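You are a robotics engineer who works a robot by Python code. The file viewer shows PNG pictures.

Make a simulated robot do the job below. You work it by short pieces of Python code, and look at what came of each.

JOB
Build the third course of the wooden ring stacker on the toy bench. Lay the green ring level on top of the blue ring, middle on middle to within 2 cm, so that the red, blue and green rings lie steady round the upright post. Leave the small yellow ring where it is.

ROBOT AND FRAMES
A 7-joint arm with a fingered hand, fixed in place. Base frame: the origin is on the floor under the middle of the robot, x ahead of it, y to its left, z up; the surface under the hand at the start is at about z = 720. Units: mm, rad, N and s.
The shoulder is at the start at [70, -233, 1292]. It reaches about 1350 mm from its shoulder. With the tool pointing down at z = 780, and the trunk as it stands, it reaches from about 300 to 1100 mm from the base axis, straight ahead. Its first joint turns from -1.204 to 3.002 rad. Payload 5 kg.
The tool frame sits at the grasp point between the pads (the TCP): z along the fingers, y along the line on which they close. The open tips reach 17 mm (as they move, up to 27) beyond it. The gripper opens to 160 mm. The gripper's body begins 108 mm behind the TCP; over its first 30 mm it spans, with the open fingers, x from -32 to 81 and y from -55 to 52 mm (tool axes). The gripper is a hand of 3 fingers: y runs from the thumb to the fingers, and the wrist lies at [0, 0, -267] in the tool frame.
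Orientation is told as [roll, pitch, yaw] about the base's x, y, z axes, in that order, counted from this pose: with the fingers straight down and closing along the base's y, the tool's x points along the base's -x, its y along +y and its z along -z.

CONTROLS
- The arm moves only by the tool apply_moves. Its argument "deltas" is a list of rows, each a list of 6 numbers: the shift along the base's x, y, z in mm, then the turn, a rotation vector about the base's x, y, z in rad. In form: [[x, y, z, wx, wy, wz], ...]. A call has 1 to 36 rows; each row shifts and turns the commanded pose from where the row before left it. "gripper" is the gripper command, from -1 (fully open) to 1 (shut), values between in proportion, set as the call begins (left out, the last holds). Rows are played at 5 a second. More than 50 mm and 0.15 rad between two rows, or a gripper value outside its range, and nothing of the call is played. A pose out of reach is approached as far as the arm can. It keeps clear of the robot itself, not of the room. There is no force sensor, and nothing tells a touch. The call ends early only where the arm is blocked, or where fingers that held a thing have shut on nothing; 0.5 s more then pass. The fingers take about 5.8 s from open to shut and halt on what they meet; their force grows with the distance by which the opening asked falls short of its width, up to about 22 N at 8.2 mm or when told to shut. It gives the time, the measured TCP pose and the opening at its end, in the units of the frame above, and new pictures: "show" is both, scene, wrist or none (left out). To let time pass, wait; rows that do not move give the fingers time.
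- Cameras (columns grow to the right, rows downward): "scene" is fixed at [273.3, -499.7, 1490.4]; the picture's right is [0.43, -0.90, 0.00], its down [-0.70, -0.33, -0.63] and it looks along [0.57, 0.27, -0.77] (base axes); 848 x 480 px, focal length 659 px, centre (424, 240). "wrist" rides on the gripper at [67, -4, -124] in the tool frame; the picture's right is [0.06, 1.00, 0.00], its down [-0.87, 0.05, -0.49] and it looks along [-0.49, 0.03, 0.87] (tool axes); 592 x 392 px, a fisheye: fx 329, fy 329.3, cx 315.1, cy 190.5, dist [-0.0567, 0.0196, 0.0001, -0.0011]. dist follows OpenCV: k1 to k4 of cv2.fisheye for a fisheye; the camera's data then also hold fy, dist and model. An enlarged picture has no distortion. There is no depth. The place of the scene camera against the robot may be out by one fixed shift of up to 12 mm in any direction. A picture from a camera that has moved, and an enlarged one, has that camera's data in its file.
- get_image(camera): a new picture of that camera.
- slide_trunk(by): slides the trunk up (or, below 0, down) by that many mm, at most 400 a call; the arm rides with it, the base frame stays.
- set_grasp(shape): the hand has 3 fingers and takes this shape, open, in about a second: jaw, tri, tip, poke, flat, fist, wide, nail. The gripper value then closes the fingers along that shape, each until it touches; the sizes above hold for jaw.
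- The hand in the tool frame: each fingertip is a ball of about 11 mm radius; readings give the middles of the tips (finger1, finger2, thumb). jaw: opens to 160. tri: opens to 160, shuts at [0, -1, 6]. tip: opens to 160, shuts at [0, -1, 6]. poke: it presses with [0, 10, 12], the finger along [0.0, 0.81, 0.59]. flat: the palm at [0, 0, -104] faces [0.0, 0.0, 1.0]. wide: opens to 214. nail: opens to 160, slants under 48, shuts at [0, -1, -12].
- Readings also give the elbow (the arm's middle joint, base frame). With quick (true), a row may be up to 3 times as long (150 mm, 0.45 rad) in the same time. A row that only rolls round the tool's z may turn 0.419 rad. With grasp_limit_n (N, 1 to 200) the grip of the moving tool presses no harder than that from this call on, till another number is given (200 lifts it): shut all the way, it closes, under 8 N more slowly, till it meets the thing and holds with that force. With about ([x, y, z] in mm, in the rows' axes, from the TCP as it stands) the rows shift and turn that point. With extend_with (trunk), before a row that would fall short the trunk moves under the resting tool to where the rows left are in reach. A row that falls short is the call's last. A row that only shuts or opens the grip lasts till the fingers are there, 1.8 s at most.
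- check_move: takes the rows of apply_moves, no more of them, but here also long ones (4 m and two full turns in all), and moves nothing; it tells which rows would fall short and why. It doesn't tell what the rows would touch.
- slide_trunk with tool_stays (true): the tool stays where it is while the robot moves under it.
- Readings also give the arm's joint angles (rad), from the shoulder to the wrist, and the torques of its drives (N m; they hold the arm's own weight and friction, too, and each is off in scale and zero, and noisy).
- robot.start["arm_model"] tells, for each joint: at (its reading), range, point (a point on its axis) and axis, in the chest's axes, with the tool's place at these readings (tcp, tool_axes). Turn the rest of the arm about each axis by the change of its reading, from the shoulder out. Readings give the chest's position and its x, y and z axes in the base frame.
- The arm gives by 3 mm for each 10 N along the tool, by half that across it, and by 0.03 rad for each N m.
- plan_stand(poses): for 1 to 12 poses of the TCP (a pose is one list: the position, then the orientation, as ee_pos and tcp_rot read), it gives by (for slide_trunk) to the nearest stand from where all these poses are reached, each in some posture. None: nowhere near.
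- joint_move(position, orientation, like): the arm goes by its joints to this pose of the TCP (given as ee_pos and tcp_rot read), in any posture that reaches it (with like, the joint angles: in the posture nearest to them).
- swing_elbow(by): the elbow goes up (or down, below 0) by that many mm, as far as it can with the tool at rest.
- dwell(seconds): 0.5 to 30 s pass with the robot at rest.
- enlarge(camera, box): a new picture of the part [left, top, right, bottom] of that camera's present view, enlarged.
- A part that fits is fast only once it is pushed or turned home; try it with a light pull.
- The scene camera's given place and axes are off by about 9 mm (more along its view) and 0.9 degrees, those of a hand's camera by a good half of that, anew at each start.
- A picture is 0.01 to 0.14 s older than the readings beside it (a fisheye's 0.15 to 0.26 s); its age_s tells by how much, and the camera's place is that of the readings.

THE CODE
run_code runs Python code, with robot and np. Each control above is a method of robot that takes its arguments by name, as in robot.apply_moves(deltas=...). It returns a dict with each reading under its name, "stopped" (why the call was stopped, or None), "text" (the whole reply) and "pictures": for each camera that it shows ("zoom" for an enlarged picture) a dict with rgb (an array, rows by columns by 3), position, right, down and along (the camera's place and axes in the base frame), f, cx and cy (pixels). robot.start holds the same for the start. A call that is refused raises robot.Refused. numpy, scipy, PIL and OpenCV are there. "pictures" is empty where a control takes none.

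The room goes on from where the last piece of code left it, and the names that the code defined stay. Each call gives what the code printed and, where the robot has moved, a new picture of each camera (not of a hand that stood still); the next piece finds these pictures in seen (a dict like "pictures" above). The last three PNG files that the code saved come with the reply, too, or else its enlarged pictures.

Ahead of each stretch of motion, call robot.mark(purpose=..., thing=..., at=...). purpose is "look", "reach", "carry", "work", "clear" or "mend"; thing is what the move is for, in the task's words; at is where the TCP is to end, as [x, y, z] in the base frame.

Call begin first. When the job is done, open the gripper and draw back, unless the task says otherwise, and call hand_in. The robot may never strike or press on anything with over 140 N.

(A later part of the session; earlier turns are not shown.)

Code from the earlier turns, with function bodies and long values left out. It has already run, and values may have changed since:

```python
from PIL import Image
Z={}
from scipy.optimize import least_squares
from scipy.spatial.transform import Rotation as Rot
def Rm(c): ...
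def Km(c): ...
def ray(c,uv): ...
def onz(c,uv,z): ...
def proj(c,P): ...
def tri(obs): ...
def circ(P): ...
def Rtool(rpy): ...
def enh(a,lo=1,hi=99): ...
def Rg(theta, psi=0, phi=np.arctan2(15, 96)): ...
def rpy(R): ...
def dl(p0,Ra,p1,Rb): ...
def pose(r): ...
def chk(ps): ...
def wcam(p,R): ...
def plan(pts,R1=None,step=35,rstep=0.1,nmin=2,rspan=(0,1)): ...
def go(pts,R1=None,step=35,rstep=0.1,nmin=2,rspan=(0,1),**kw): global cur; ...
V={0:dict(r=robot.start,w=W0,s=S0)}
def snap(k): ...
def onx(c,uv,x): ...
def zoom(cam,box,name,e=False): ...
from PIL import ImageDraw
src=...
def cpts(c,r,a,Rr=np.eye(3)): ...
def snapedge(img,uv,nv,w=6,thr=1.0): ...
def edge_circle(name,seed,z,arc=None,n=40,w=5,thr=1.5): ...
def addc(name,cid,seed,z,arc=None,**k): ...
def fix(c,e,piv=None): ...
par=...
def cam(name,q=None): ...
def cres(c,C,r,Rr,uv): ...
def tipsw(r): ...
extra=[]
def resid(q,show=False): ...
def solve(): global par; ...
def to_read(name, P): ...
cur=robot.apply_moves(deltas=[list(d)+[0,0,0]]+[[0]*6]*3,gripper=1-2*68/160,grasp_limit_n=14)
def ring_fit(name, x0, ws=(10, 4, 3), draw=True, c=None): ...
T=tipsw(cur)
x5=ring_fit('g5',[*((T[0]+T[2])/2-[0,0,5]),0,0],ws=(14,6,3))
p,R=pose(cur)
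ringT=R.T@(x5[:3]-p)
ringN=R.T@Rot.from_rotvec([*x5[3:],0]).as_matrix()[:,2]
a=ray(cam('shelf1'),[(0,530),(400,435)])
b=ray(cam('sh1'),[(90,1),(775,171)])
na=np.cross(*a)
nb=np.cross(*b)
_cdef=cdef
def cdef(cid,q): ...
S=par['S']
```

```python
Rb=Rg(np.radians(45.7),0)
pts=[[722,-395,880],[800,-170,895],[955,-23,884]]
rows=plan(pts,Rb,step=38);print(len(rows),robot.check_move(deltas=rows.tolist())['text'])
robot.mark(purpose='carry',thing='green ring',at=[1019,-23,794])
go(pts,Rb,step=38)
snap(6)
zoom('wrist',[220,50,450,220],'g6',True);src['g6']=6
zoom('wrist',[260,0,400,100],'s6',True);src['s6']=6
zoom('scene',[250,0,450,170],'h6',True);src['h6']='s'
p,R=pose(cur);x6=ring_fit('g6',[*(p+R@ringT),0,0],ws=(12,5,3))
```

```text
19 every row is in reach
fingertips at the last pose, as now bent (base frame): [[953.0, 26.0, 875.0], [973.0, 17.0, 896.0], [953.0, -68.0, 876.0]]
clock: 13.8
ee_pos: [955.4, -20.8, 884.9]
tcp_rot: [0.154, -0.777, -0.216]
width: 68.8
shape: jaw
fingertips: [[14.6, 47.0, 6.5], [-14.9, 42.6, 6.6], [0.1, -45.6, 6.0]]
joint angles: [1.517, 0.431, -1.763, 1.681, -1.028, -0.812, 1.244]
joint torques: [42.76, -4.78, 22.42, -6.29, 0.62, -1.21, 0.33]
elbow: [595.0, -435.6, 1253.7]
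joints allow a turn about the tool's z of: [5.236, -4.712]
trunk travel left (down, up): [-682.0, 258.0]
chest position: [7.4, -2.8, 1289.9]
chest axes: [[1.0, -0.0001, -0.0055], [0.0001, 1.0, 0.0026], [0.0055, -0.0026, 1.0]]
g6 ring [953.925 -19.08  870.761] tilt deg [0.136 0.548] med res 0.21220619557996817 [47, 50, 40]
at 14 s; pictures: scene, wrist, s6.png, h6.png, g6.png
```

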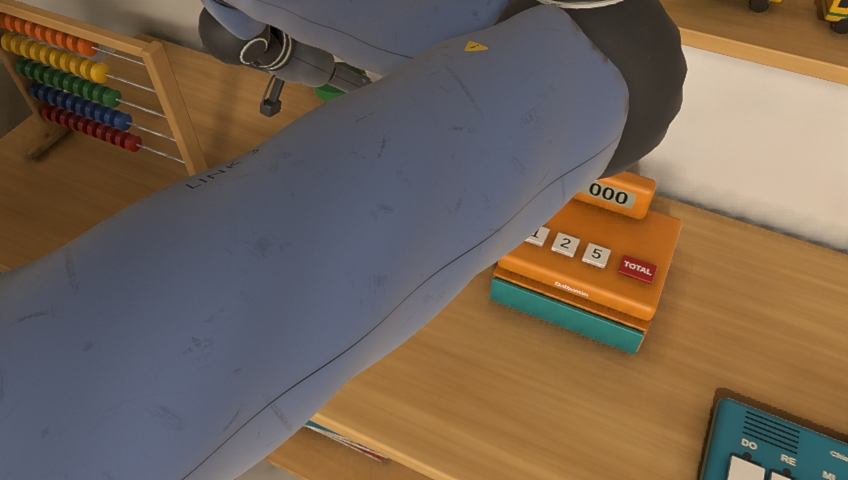

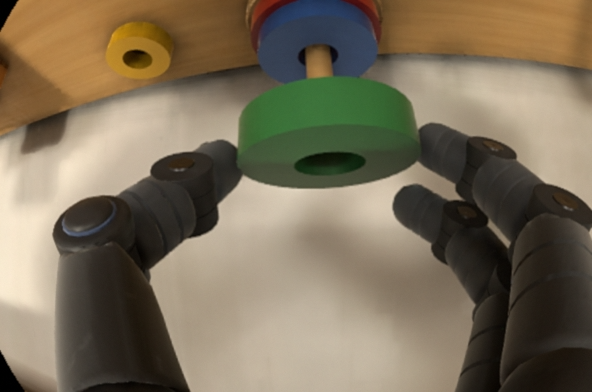

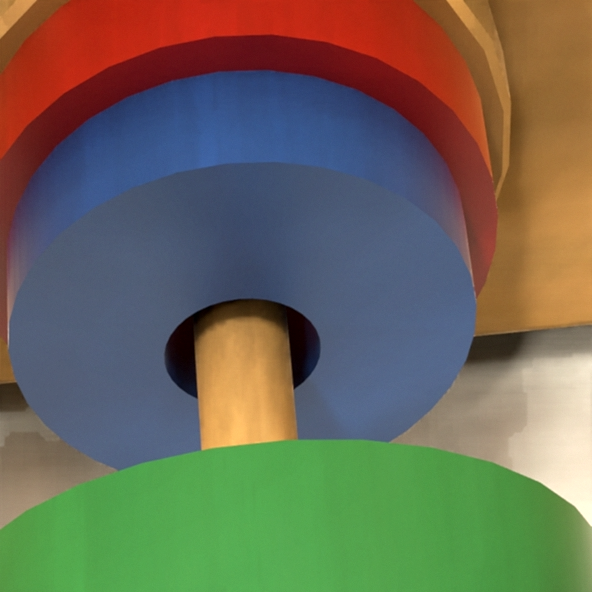

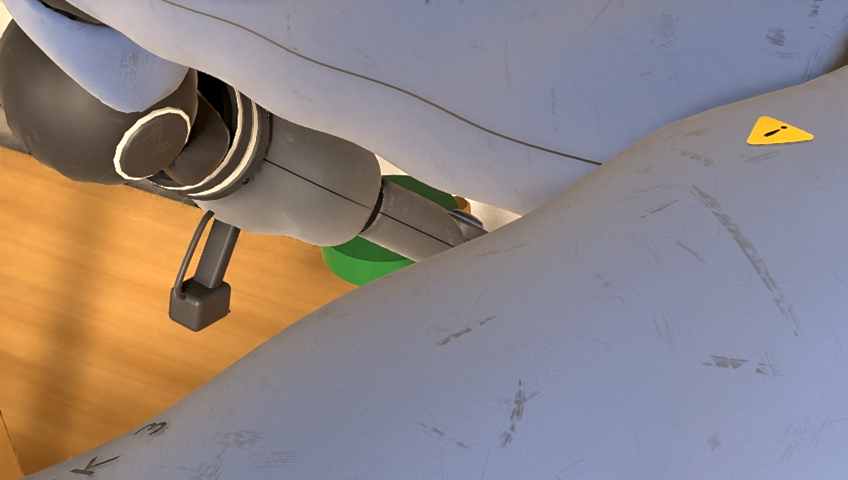

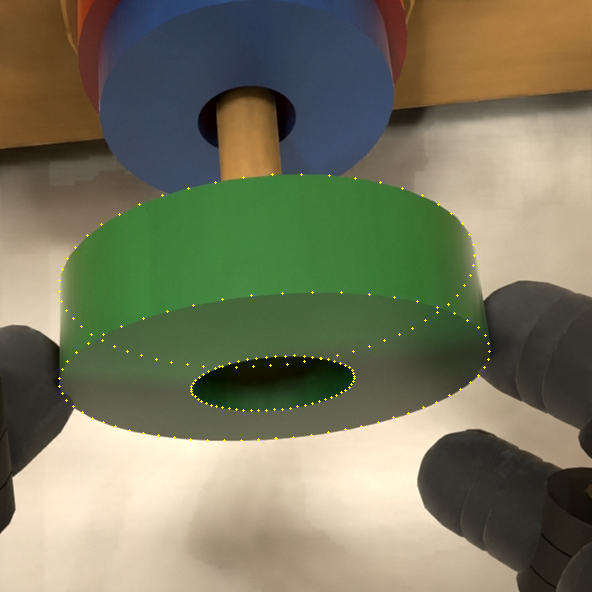

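```python
par['v6']=np.zeros(6)
zoom('wrist',[100,12,180,88],'y6',True);src['y6']=6
addc('s6','bto',[(85,456),(8,340),(80,216),(260,162),(400,200),(477,310),(420,420)],772,True,w=4,thr=1)
addc('s6','bti',[(188,392),(164,357),(243,298),(321,345),(302,382)],772,True,w=4,n=25)
addc('s6','bbo',[(25,195),(110,106),(255,70),(370,96),(445,165)],754,True,w=5)
def auto(name,cid,arc=(0,6.2),w=10,n=40):
    c=cam(name);C,r,Rr=cdef(cid,par);v=c['position']-C;a=np.arctan2(v[1],v[0])+np.linspace(*arc,n)
    uv=proj(c,cpts(C,r,a));tv=proj(c,cpts(C,r,a+.01))-uv;nv=np.c_[-tv[:,1],tv[:,0]];nv/=np.linalg.norm(nv,axis=1)[:,None]
    return snapedge(Z[name]['rgb'],uv,nv,w,1.2)
LO=[]
def addl(name,a,b,w=4):
    a,b=np.array(a,float),np.array(b,float);uv=np.linspace(a,b,8);t=(b-a)/np.linalg.norm(b-a)
    e=snapedge(Z[name]['rgb'],uv,np.tile([-t[1],t[0]],(8,1)),w);LO.append((name,e));print(name,len(e))
addl('s6',(195,335),(201,440));addl('s6',(288,325),(297,432));addl('ss',(368,60),(387,245));addl('ss',(428,55),(444,240))
par['rp']=np.array([9.])
def postres(q,out):
    for i,(n,e) in enumerate(LO):
        c=cam(n,q);d=ray(c,e)[:,:2];d/=np.linalg.norm(d,axis=1)[:,None];v=q['S'][:2]-c['position'][:2]
        out['L%d'%i]=(np.abs(d[:,0]*v[1]-d[:,1]*v[0])-q['rp'][0])/.4
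extra.append(postres)
solve()
print('post in reading frame',to_read('s6',[*par['S'][:2],par['S'][4]]),'blue top',to_read('s6',[*par['B'][:2],par['S'][3]]))
im=Image.fromarray(enh(Z['y6']['rgb'],.2,99));d=ImageDraw.Draw(im)
for cid in ('yto','yti'):
    C,r,_=cdef(cid,par)
    for p in proj(cam('y6'),cpts(C,r,np.linspace(0,6.28,50))): d.ellipse([p[0]-1,p[1]-1,p[0]+1,p[1]+1],fill='red')
im.save('y6.png')
```

```text
s6 bto 39
s6 bti 25
s6 bbo 40
s6 8
s6 8
ss 8
ss 8
{'ps': 0.49, 'pw': 1.29, 'zt': 0.26, 'v0': 0.12, 'v1': 0.3, 'v2': 0.54, 'v3': 1.35, 'v6': 0.13, 'dTLsk1': 0.49, 'dTLk1': 0.16, 'dTLwk': 0.3, 'dTLk2': 0.3, 'dTRsk1': 0.4, 'dTRk1': 0.02, 'dTRwk': 0.23, 'dTRk2': 0.04, 'dBRsk1': 0.3, 'dBRk1': 0.2, 'dBRwk': 0.18, 'dBRk2': 0.12, 'dBLsk1': 0.46, 'dBLk1': 0.22, 'dBLwk': 0.2, 'dBLk2': 0.15, 'd0sk1': 0.3, 'd0k1': 0.23, 'd0wk': 0.27, 'd0k2': 0.1, '5sk1': 0.15, '5k1': 0.07, '5wk': 0.07, '2sk1': 0.2, '2k1': 0.12, '2wk': 0.15, 'Dalsk1': 0.11, 'Dalk1': 0.46, 'Dalwk': 1.3, 'Dalg2': 0.33, 'Dalg3': 0.53, 'greengto': 0.11, 'greengti': 0.36, 'greengbo': 0.1, 'wggto': 0.25, 'wggti': 0.07, 'g1gto': 0.13, 'g1gti': 0.11, 'g1gbi': 0.09, 'sy1yto': 0.37, 'sy1yti': 0.08, 'sy1ybo': 0.13, 'f1yto': 0.09, 'f1yti': 0.11, 'g2gto': 0.15, 'g2gti': 0.1, 'g2gbo': 0.11, 'g3gto': 0.13, 'g3gti': 0.12, 'g3gbo': 0.1, 'ssbase': 0.3, 'ssbto': 0.14, 'ssbti': 0.07, 'ssbbo': 0.08, 'sspost': 0.16, 's6bto': 0.21, 's6bti': 0.08, 's6bbo': 0.17, 'bf10': 0.34, 'bf11': 0.56, 'bt12': 0.82, 'bsk2': 0.3, 'bsk0': 0.15, 'bf20': 0.49, 'bf21': 0.72, 'bt22': 0.53, 'rb': 0.49, 'L0': 0.09, 'L1': 0.1, 'L2': 0.1, 'L3': 0.18}
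es [-2.466 -4.903  0.645  3.239  8.454  1.318] +- [1.968 2.147 1.955 2.283 1.96  1.61 ]
ew [-5.051  0.934  7.134  8.927  3.035  2.578] +- [0.682 0.563 0.954 1.595 2.095 1.653]
v0 [-0.093 -0.033  0.018 -0.177  0.262  0.308] +- [0.412 0.442 0.419 1.632 1.635 1.491]
v1 [-0.196 -0.207 -0.164  0.406  0.441  0.267] +- [0.372 0.411 0.35  1.403 1.467 1.449]
zt [721.027] +- [0.754]
h [17.998] +- [0.074]
G [ 720.955 -450.904   37.896   14.88 ] +- [0.691 0.655 0.086 0.044]
Y [1018.204 -180.378   31.96    14.887] +- [1.026 0.738 0.087 0.08 ]
rb [10.34  11.231] +- [0.507 0.556]
v2 [-0.035 -0.475  0.255 -1.275  0.541 -0.6  ] +- [0.335 0.437 0.333 1.713 1.543 1.609]
v3 [ 0.368  1.529 -0.156  1.702 -1.039 -0.016] +- [0.359 0.516 0.35  2.067 1.964 1.821]
S [1017.751  -20.392   54.269  771.957  845.875    7.482] +- [1.18  0.865 0.416 0.785 0.828 0.209]
B [1017.776  -20.459   43.954   14.877] +- [1.144 0.865 0.121 0.083]
v6 [ 0.026 -0.126  0.079  0.02  -0.103  0.006] +- [0.487 0.446 0.481 1.704 1.948 1.781]
rp [9.033] +- [0.073]
post in reading frame [1017.709  -20.442  846.005] blue top [1017.736  -20.509  772.092]
at 14 s; pictures: y6.png
```

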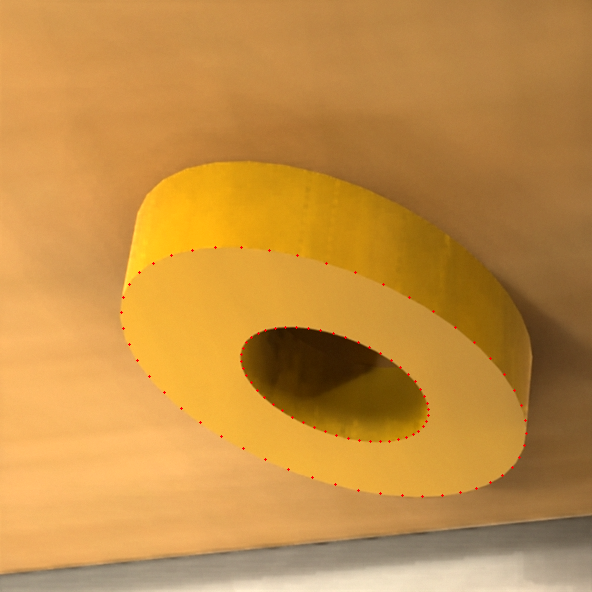

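```python
p,R=pose(cur)
d=np.array([1017.7,-20.4,864])-x6[:3];print(d)
go([p+d],step=22)
snap(7)
zoom('wrist',[220,50,450,220],'g7',True);src['g7']=7
zoom('wrist',[240,0,400,100],'s7',True);src['s7']=7
p,R=pose(cur);x7=ring_fit('g7',[*(p+R@ringT),0,0],ws=(12,5,3))
```

```text
[63.775 -1.32  -6.761]
clock: 15.0
ee_pos: [1018.8, -23.2, 876.8]
tcp_rot: [0.162, -0.782, -0.223]
width: 68.8
shape: jaw
fingertips: [[14.6, 47.0, 6.5], [-14.9, 42.6, 6.6], [0.1, -45.6, 6.0]]
joint angles: [1.515, 0.396, -1.78, 1.524, -0.906, -0.74, 1.105]
joint torques: [44.94, -4.34, 22.28, -7.07, 0.7, -1.12, 0.26]
elbow: [603.3, -414.3, 1255.0]
joints allow a turn about the tool's z of: [5.061, -4.538]
trunk travel left (down, up): [-682.0, 258.0]
chest position: [7.5, -3.1, 1289.6]
chest axes: [[1.0, -0.0001, -0.0056], [0.0001, 1.0, 0.0028], [0.0056, -0.0028, 1.0]]
g7 ring [1018.979  -20.675  862.266] tilt deg [0.391 0.052] med res 0.040200703584071795 [48, 50, 40]
at 15 s; pictures: scene, wrist, s7.png, g7.png
```

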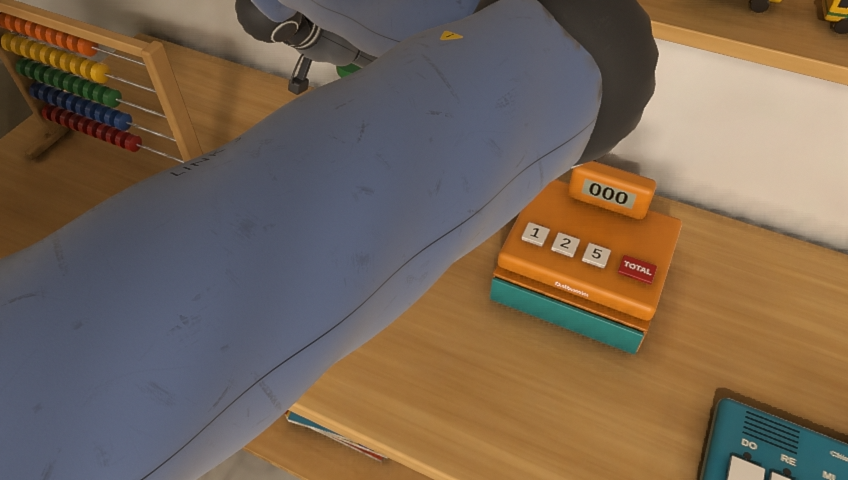

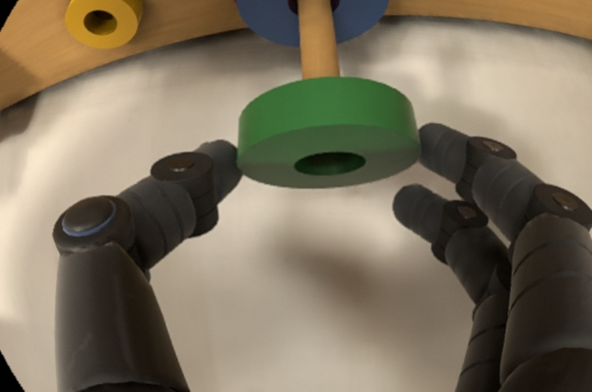

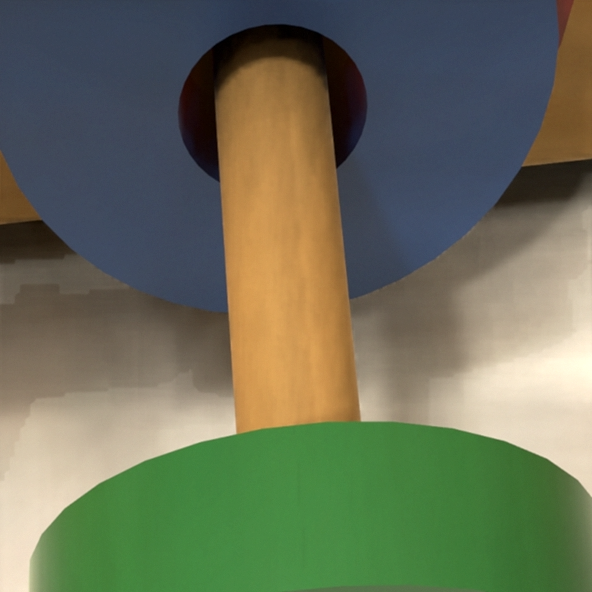

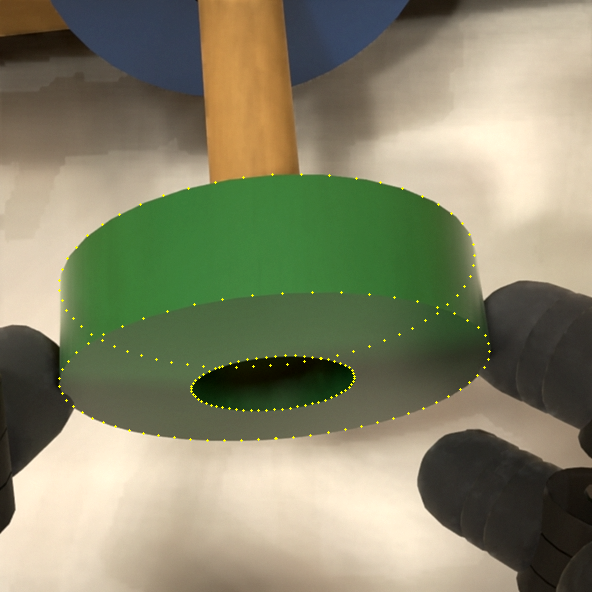

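```python
par['v7']=np.zeros(6)
addc('s7','bto',[(10,170),(100,273),(210,310),(380,290),(500,202),(556,60)],772,True,w=4,thr=3)
addc('s7','bti',[(208,175),(178,115),(275,24),(367,105),(345,160)],772,True,w=4,n=25,thr=1)
addl('s7',(217,120),(235,420));addl('s7',(330,100),(359,410))
import io,contextlib
with contextlib.redirect_stdout(io.StringIO()): solve()
print(par['v7'],par['S'])
P7=to_read('s7',[*par['S'][:2],par['S'][4]]);B7=to_read('s7',[*par['B'][:2],par['S'][3]])
print(P7,B7,P7-x7[:3])
```

```text
s7 bto 33
s7 bti 25
s7 8
s7 8
[ 0.138  0.201 -1.416 -0.102 -0.225  0.33 ] [1018.872  -20.577   54.468  771.473  845.561    7.483]
[1020.167  -20.779  845.001] [1020.28   -20.787  770.912] [  1.188  -0.104 -17.265]
at 15 s; pictures: none, as the robot has not moved
```

```python
p,R=pose(cur)
d=np.array([0.7,-0.1,B7[2]+9+3.5-x7[2]]);print(d)
go([p+d],step=12)
snap(8);print(tipsw(cur))
zoom('wrist',[200,20,460,240],'g8',True);src['g8']=8
p,R=pose(cur);x8=ring_fit('g8',[*(p+R@ringT),0,0],ws=(10,5,3))
```

```text
[  0.7    -0.1   -78.854]
clock: 17.3
ee_pos: [1018.6, -22.9, 798.8]
tcp_rot: [0.162, -0.784, -0.223]
width: 68.8
shape: jaw
fingertips: [[14.6, 47.0, 6.5], [-14.9, 42.6, 6.6], [0.1, -45.6, 6.0]]
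joint angles: [1.438, 0.38, -1.834, 1.464, -0.759, -0.768, 1.021]
joint torques: [45.03, -4.63, 21.89, -6.05, 1.01, -1.02, 0.29]
elbow: [598.9, -405.8, 1211.4]
joints allow a turn about the tool's z of: [4.712, -4.538]
trunk travel left (down, up): [-682.0, 258.0]
chest position: [7.4, -3.0, 1290.4]
chest axes: [[1.0, 0.0, -0.0055], [0.0, 1.0, 0.0027], [0.0055, -0.0027, 1.0]]
[[1018.205   25.827  789.316]
 [1038.177   16.862  809.574]
 [1017.935  -67.902  789.328]]
g8 ring [1018.474  -20.67   783.969] tilt deg [0.431 0.186] med res 0.20214029808748413 [43, 41, 40]
at 17 s; pictures: scene, wrist, g8.png
```

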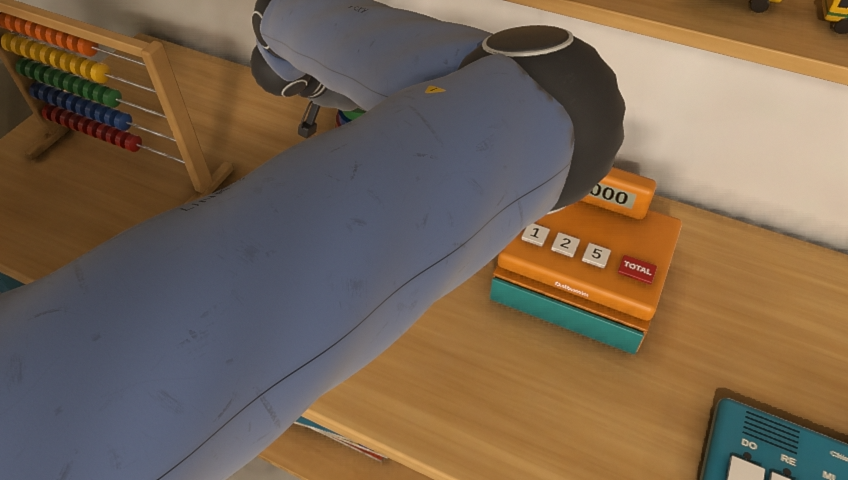

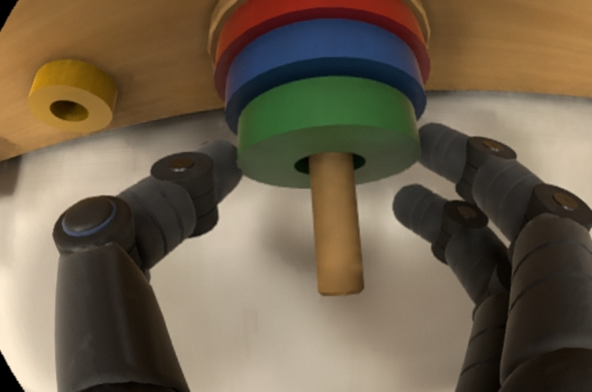

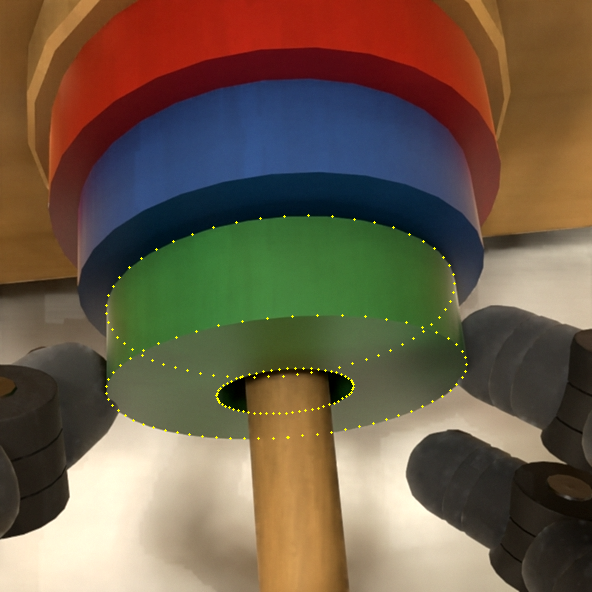

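```python
par['v8']=np.zeros(6)
addc('g8','bto',[(96,326),(78,290),(120,230),(200,188),(310,172),(410,190),(485,258),(466,300)],772,True,w=4,thr=1)
addc('g8','bbo',[(100,158),(190,98),(305,79),(400,98),(458,142)],754,True,w=5)
addl('g8',(249,420),(259,580));addl('g8',(333,420),(347,580))
with contextlib.redirect_stdout(io.StringIO()): solve()
B8=to_read('g8',[*par['B'][:2],par['S'][3]]);d=B8+[0,0,9]-x8[:3];print(par['v8'],B8,d)
assert np.linalg.norm(d)<8
cur=robot.apply_moves(deltas=[list(d/2)+[0,0,0]]*2);print(cur['text'])
snap(9)
zoom('wrist',[200,20,460,240],'g9',True);src['g9']=9
p,R=pose(cur);x9=ring_fit('g9',[*(p+R@ringT),0,0],ws=(8,5,3))
```

```text
g8 bto 38
g8 bbo 40
g8 8
g8 8
[-0.113  0.127  0.138  0.667  0.263  0.13 ] [1018.354  -20.347  771.368] [-0.12   0.324 -3.601]
clock: 18.0
ee_pos: [1020.7, -22.9, 795.7]
tcp_rot: [0.162, -0.782, -0.226]
width: 68.8
shape: jaw
fingertips: [[14.6, 47.0, 6.5], [-14.9, 42.6, 6.6], [0.1, -45.6, 6.0]]
joint angles: [1.433, 0.377, -1.836, 1.459, -0.754, -0.768, 1.018]
joint torques: [45.26, -3.22, 21.73, -6.02, 0.92, -1.06, 0.41]
elbow: [600.1, -405.9, 1208.0]
joints allow a turn about the tool's z of: [4.712, -4.538]
trunk travel left (down, up): [-682.0, 258.0]
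chest position: [7.5, -2.9, 1290.3]
chest axes: [[1.0, 0.0, -0.0056], [0.0, 1.0, 0.0027], [0.0056, -0.0027, 1.0]]
g9 ring [1020.109  -19.757  781.295] tilt deg [0.394 0.083] med res 0.2037684093272941 [44, 43, 40]
at 18 s; pictures: scene, wrist, g9.png
```

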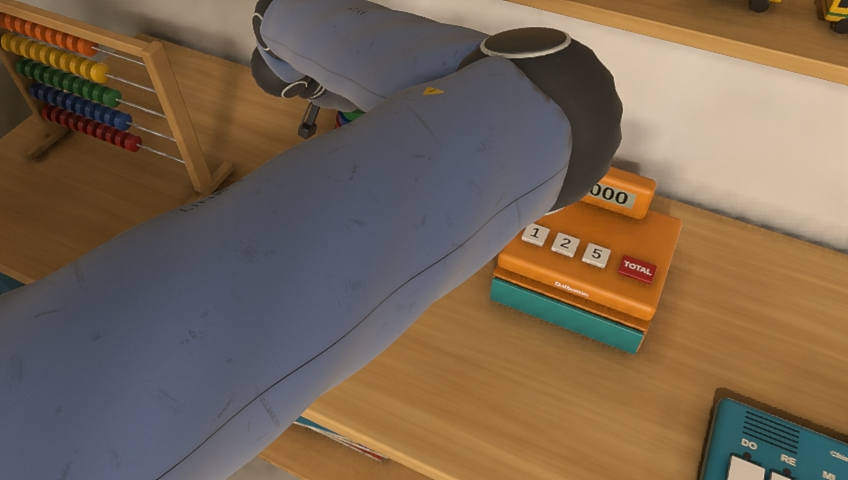

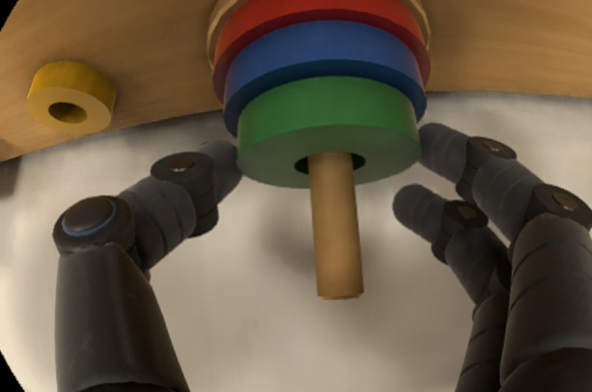

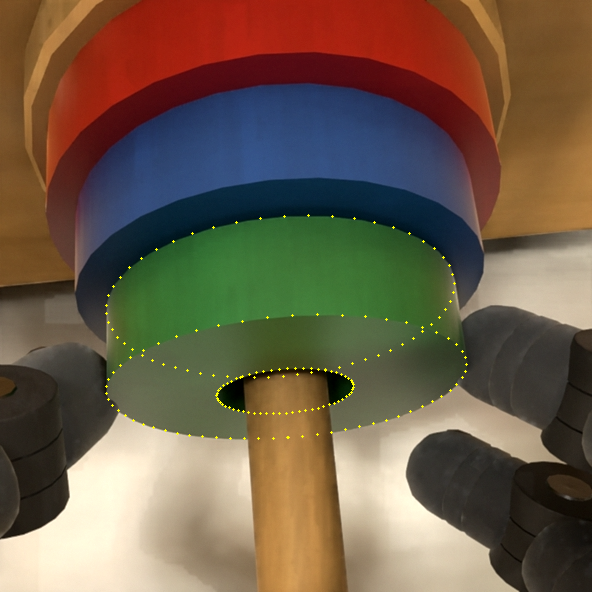

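```python
par['v9']=np.zeros(6)
addc('g9','bto',[(96,333),(75,295),(120,234),(200,193),(310,178),(410,196),(484,264),(466,304)],772,True,w=4,thr=1)
addc('g9','bbo',[(98,162),(190,102),(305,83),(400,103),(458,147)],754,True,w=5)
addl('g9',(248,420),(257,580));addl('g9',(331,420),(346,580))
with contextlib.redirect_stdout(io.StringIO()): solve()
d=to_read('g9',[*par['B'][:2],par['S'][3]])+[0,0,9]-x9[:3];print(par['v9'],d)
assert np.linalg.norm(d)<5
if d[2]<-1.2: cur=robot.apply_moves(deltas=[[0,0,float(d[2]),0,0,0]])
robot.mark(purpose='clear',thing='green ring',at=[870,-25,865])
cur=robot.apply_moves(deltas=[[0]*6],gripper=-0.35);print(cur['text'])
assert cur['width']>95
p,R=pose(cur)
go([p+[-40,0,22],[870,-25,865]],step=30,gripper=-1)
snap(10)
zoom('wrist',[255,40,385,170],'g10',True);src['g10']=10
```

```text
g9 bto 37
g9 bbo 40
g9 8
g9 8
[-0.426  0.714 -0.548  0.918  0.713 -0.28 ] [-0.805  0.068 -2.034]
clock: 20.1
ee_pos: [1019.4, -22.1, 792.4]
tcp_rot: [0.163, -0.782, -0.223]
width: 104.8
shape: jaw
fingertips: [[15.3, 63.5, 7.0], [-14.8, 63.9, 6.1], [0.0, -66.1, 5.2]]
joint angles: [1.433, 0.379, -1.836, 1.459, -0.75, -0.768, 1.016]
joint torques: [44.56, -4.77, 21.93, -5.75, 0.9, -0.9, 0.41]
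elbow: [598.1, -408.2, 1208.5]
joints allow a turn about the tool's z of: [4.712, -4.538]
trunk travel left (down, up): [-682.0, 258.0]
chest position: [7.3, -3.0, 1290.4]
chest axes: [[1.0, 0.0, -0.0055], [0.0, 1.0, 0.0027], [0.0055, -0.0027, 1.0]]
clock: 22.1
ee_pos: [868.5, -24.2, 867.0]
tcp_rot: [0.167, -0.784, -0.222]
width: 159.4
shape: jaw
fingertips: [[15.5, 91.7, 7.4], [-14.4, 91.3, 7.3], [0.9, -91.5, 5.1]]
joint angles: [1.478, 0.464, -1.763, 1.866, -1.15, -0.93, 1.426]
joint torques: [40.03, -4.39, 21.88, -4.3, 0.19, -1.01, 0.29]
elbow: [586.5, -453.5, 1236.1]
joints allow a turn about the tool's z of: [1.92, -4.887]
trunk travel left (down, up): [-682.0, 258.0]
chest position: [6.0, -4.1, 1290.7]
chest axes: [[1.0, 0.0, -0.0048], [0.0, 1.0, 0.003], [0.0048, -0.003, 1.0]]
at 22 s; pictures: scene, wrist, g10.png
```

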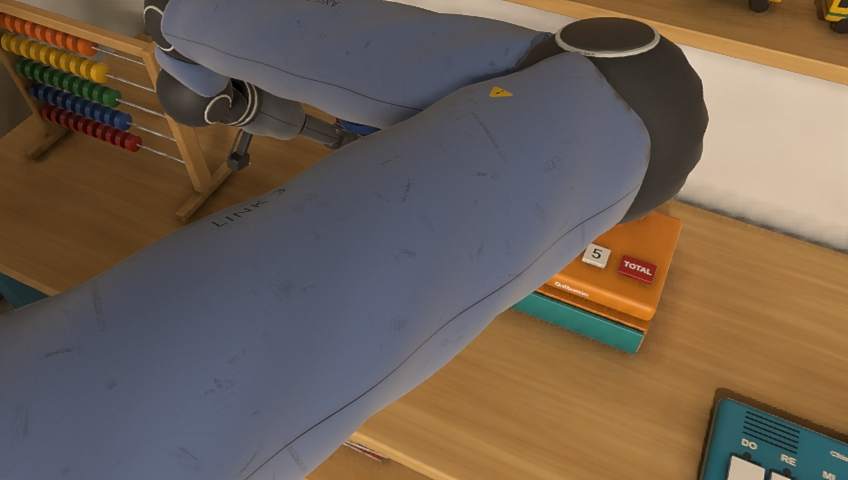

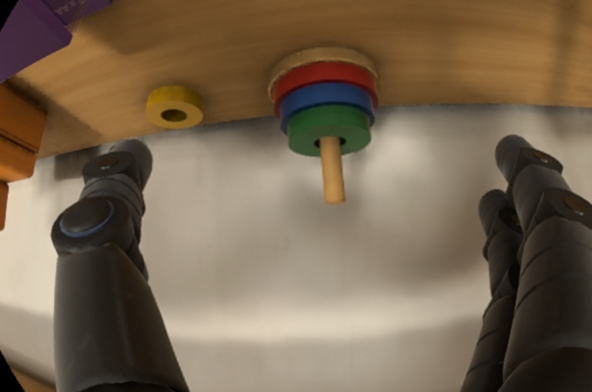

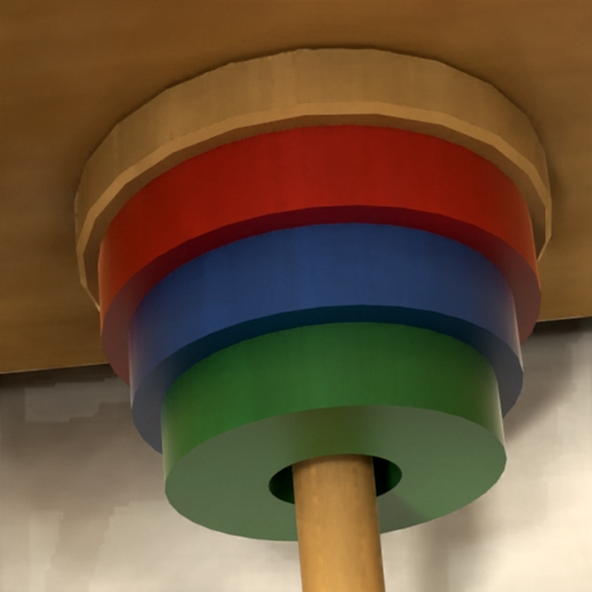

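```python
par['v10']=np.zeros(6)
addc('g10','bto',[(150,448),(131,412),(190,345),(260,317),(350,305),(450,319),(523,375),(510,405)],772,True,w=4,thr=1)
addc('g10','bbo',[(145,295),(230,242),(340,223),(430,234),(495,272)],754,True,w=5)
with contextlib.redirect_stdout(io.StringIO()): solve()
B=to_read('g10',[*par['B'][:2],par['S'][3]+9])
x10=ring_fit('g10',[*B,0,0],ws=(8,5,3));print('green minus ideal',x10[:3]-B)
cw=fix(V[10]['w'],par['ew']+par['v10'])
print('yellow now',onz(cw,[(174,115)],par['zt'][0]+18),'was',par['Y'][:2])
```

```text
g10 bto 39
g10 bbo 38
g10 ring [1017.635  -20.749  781.185] tilt deg [-0.096  0.085] med res 0.094814986803369 [45, 40, 40]
green minus ideal [-0.433  0.338  0.671]
yellow now [[1016.882 -180.066  738.592]] was [1018.613 -180.556]
at 22 s; pictures: g10.png
```

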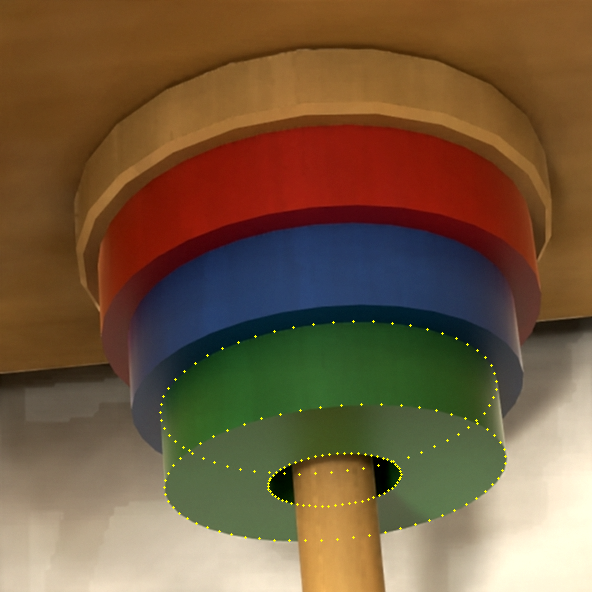

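Request:
hand_in()

```text
Handed in.
```

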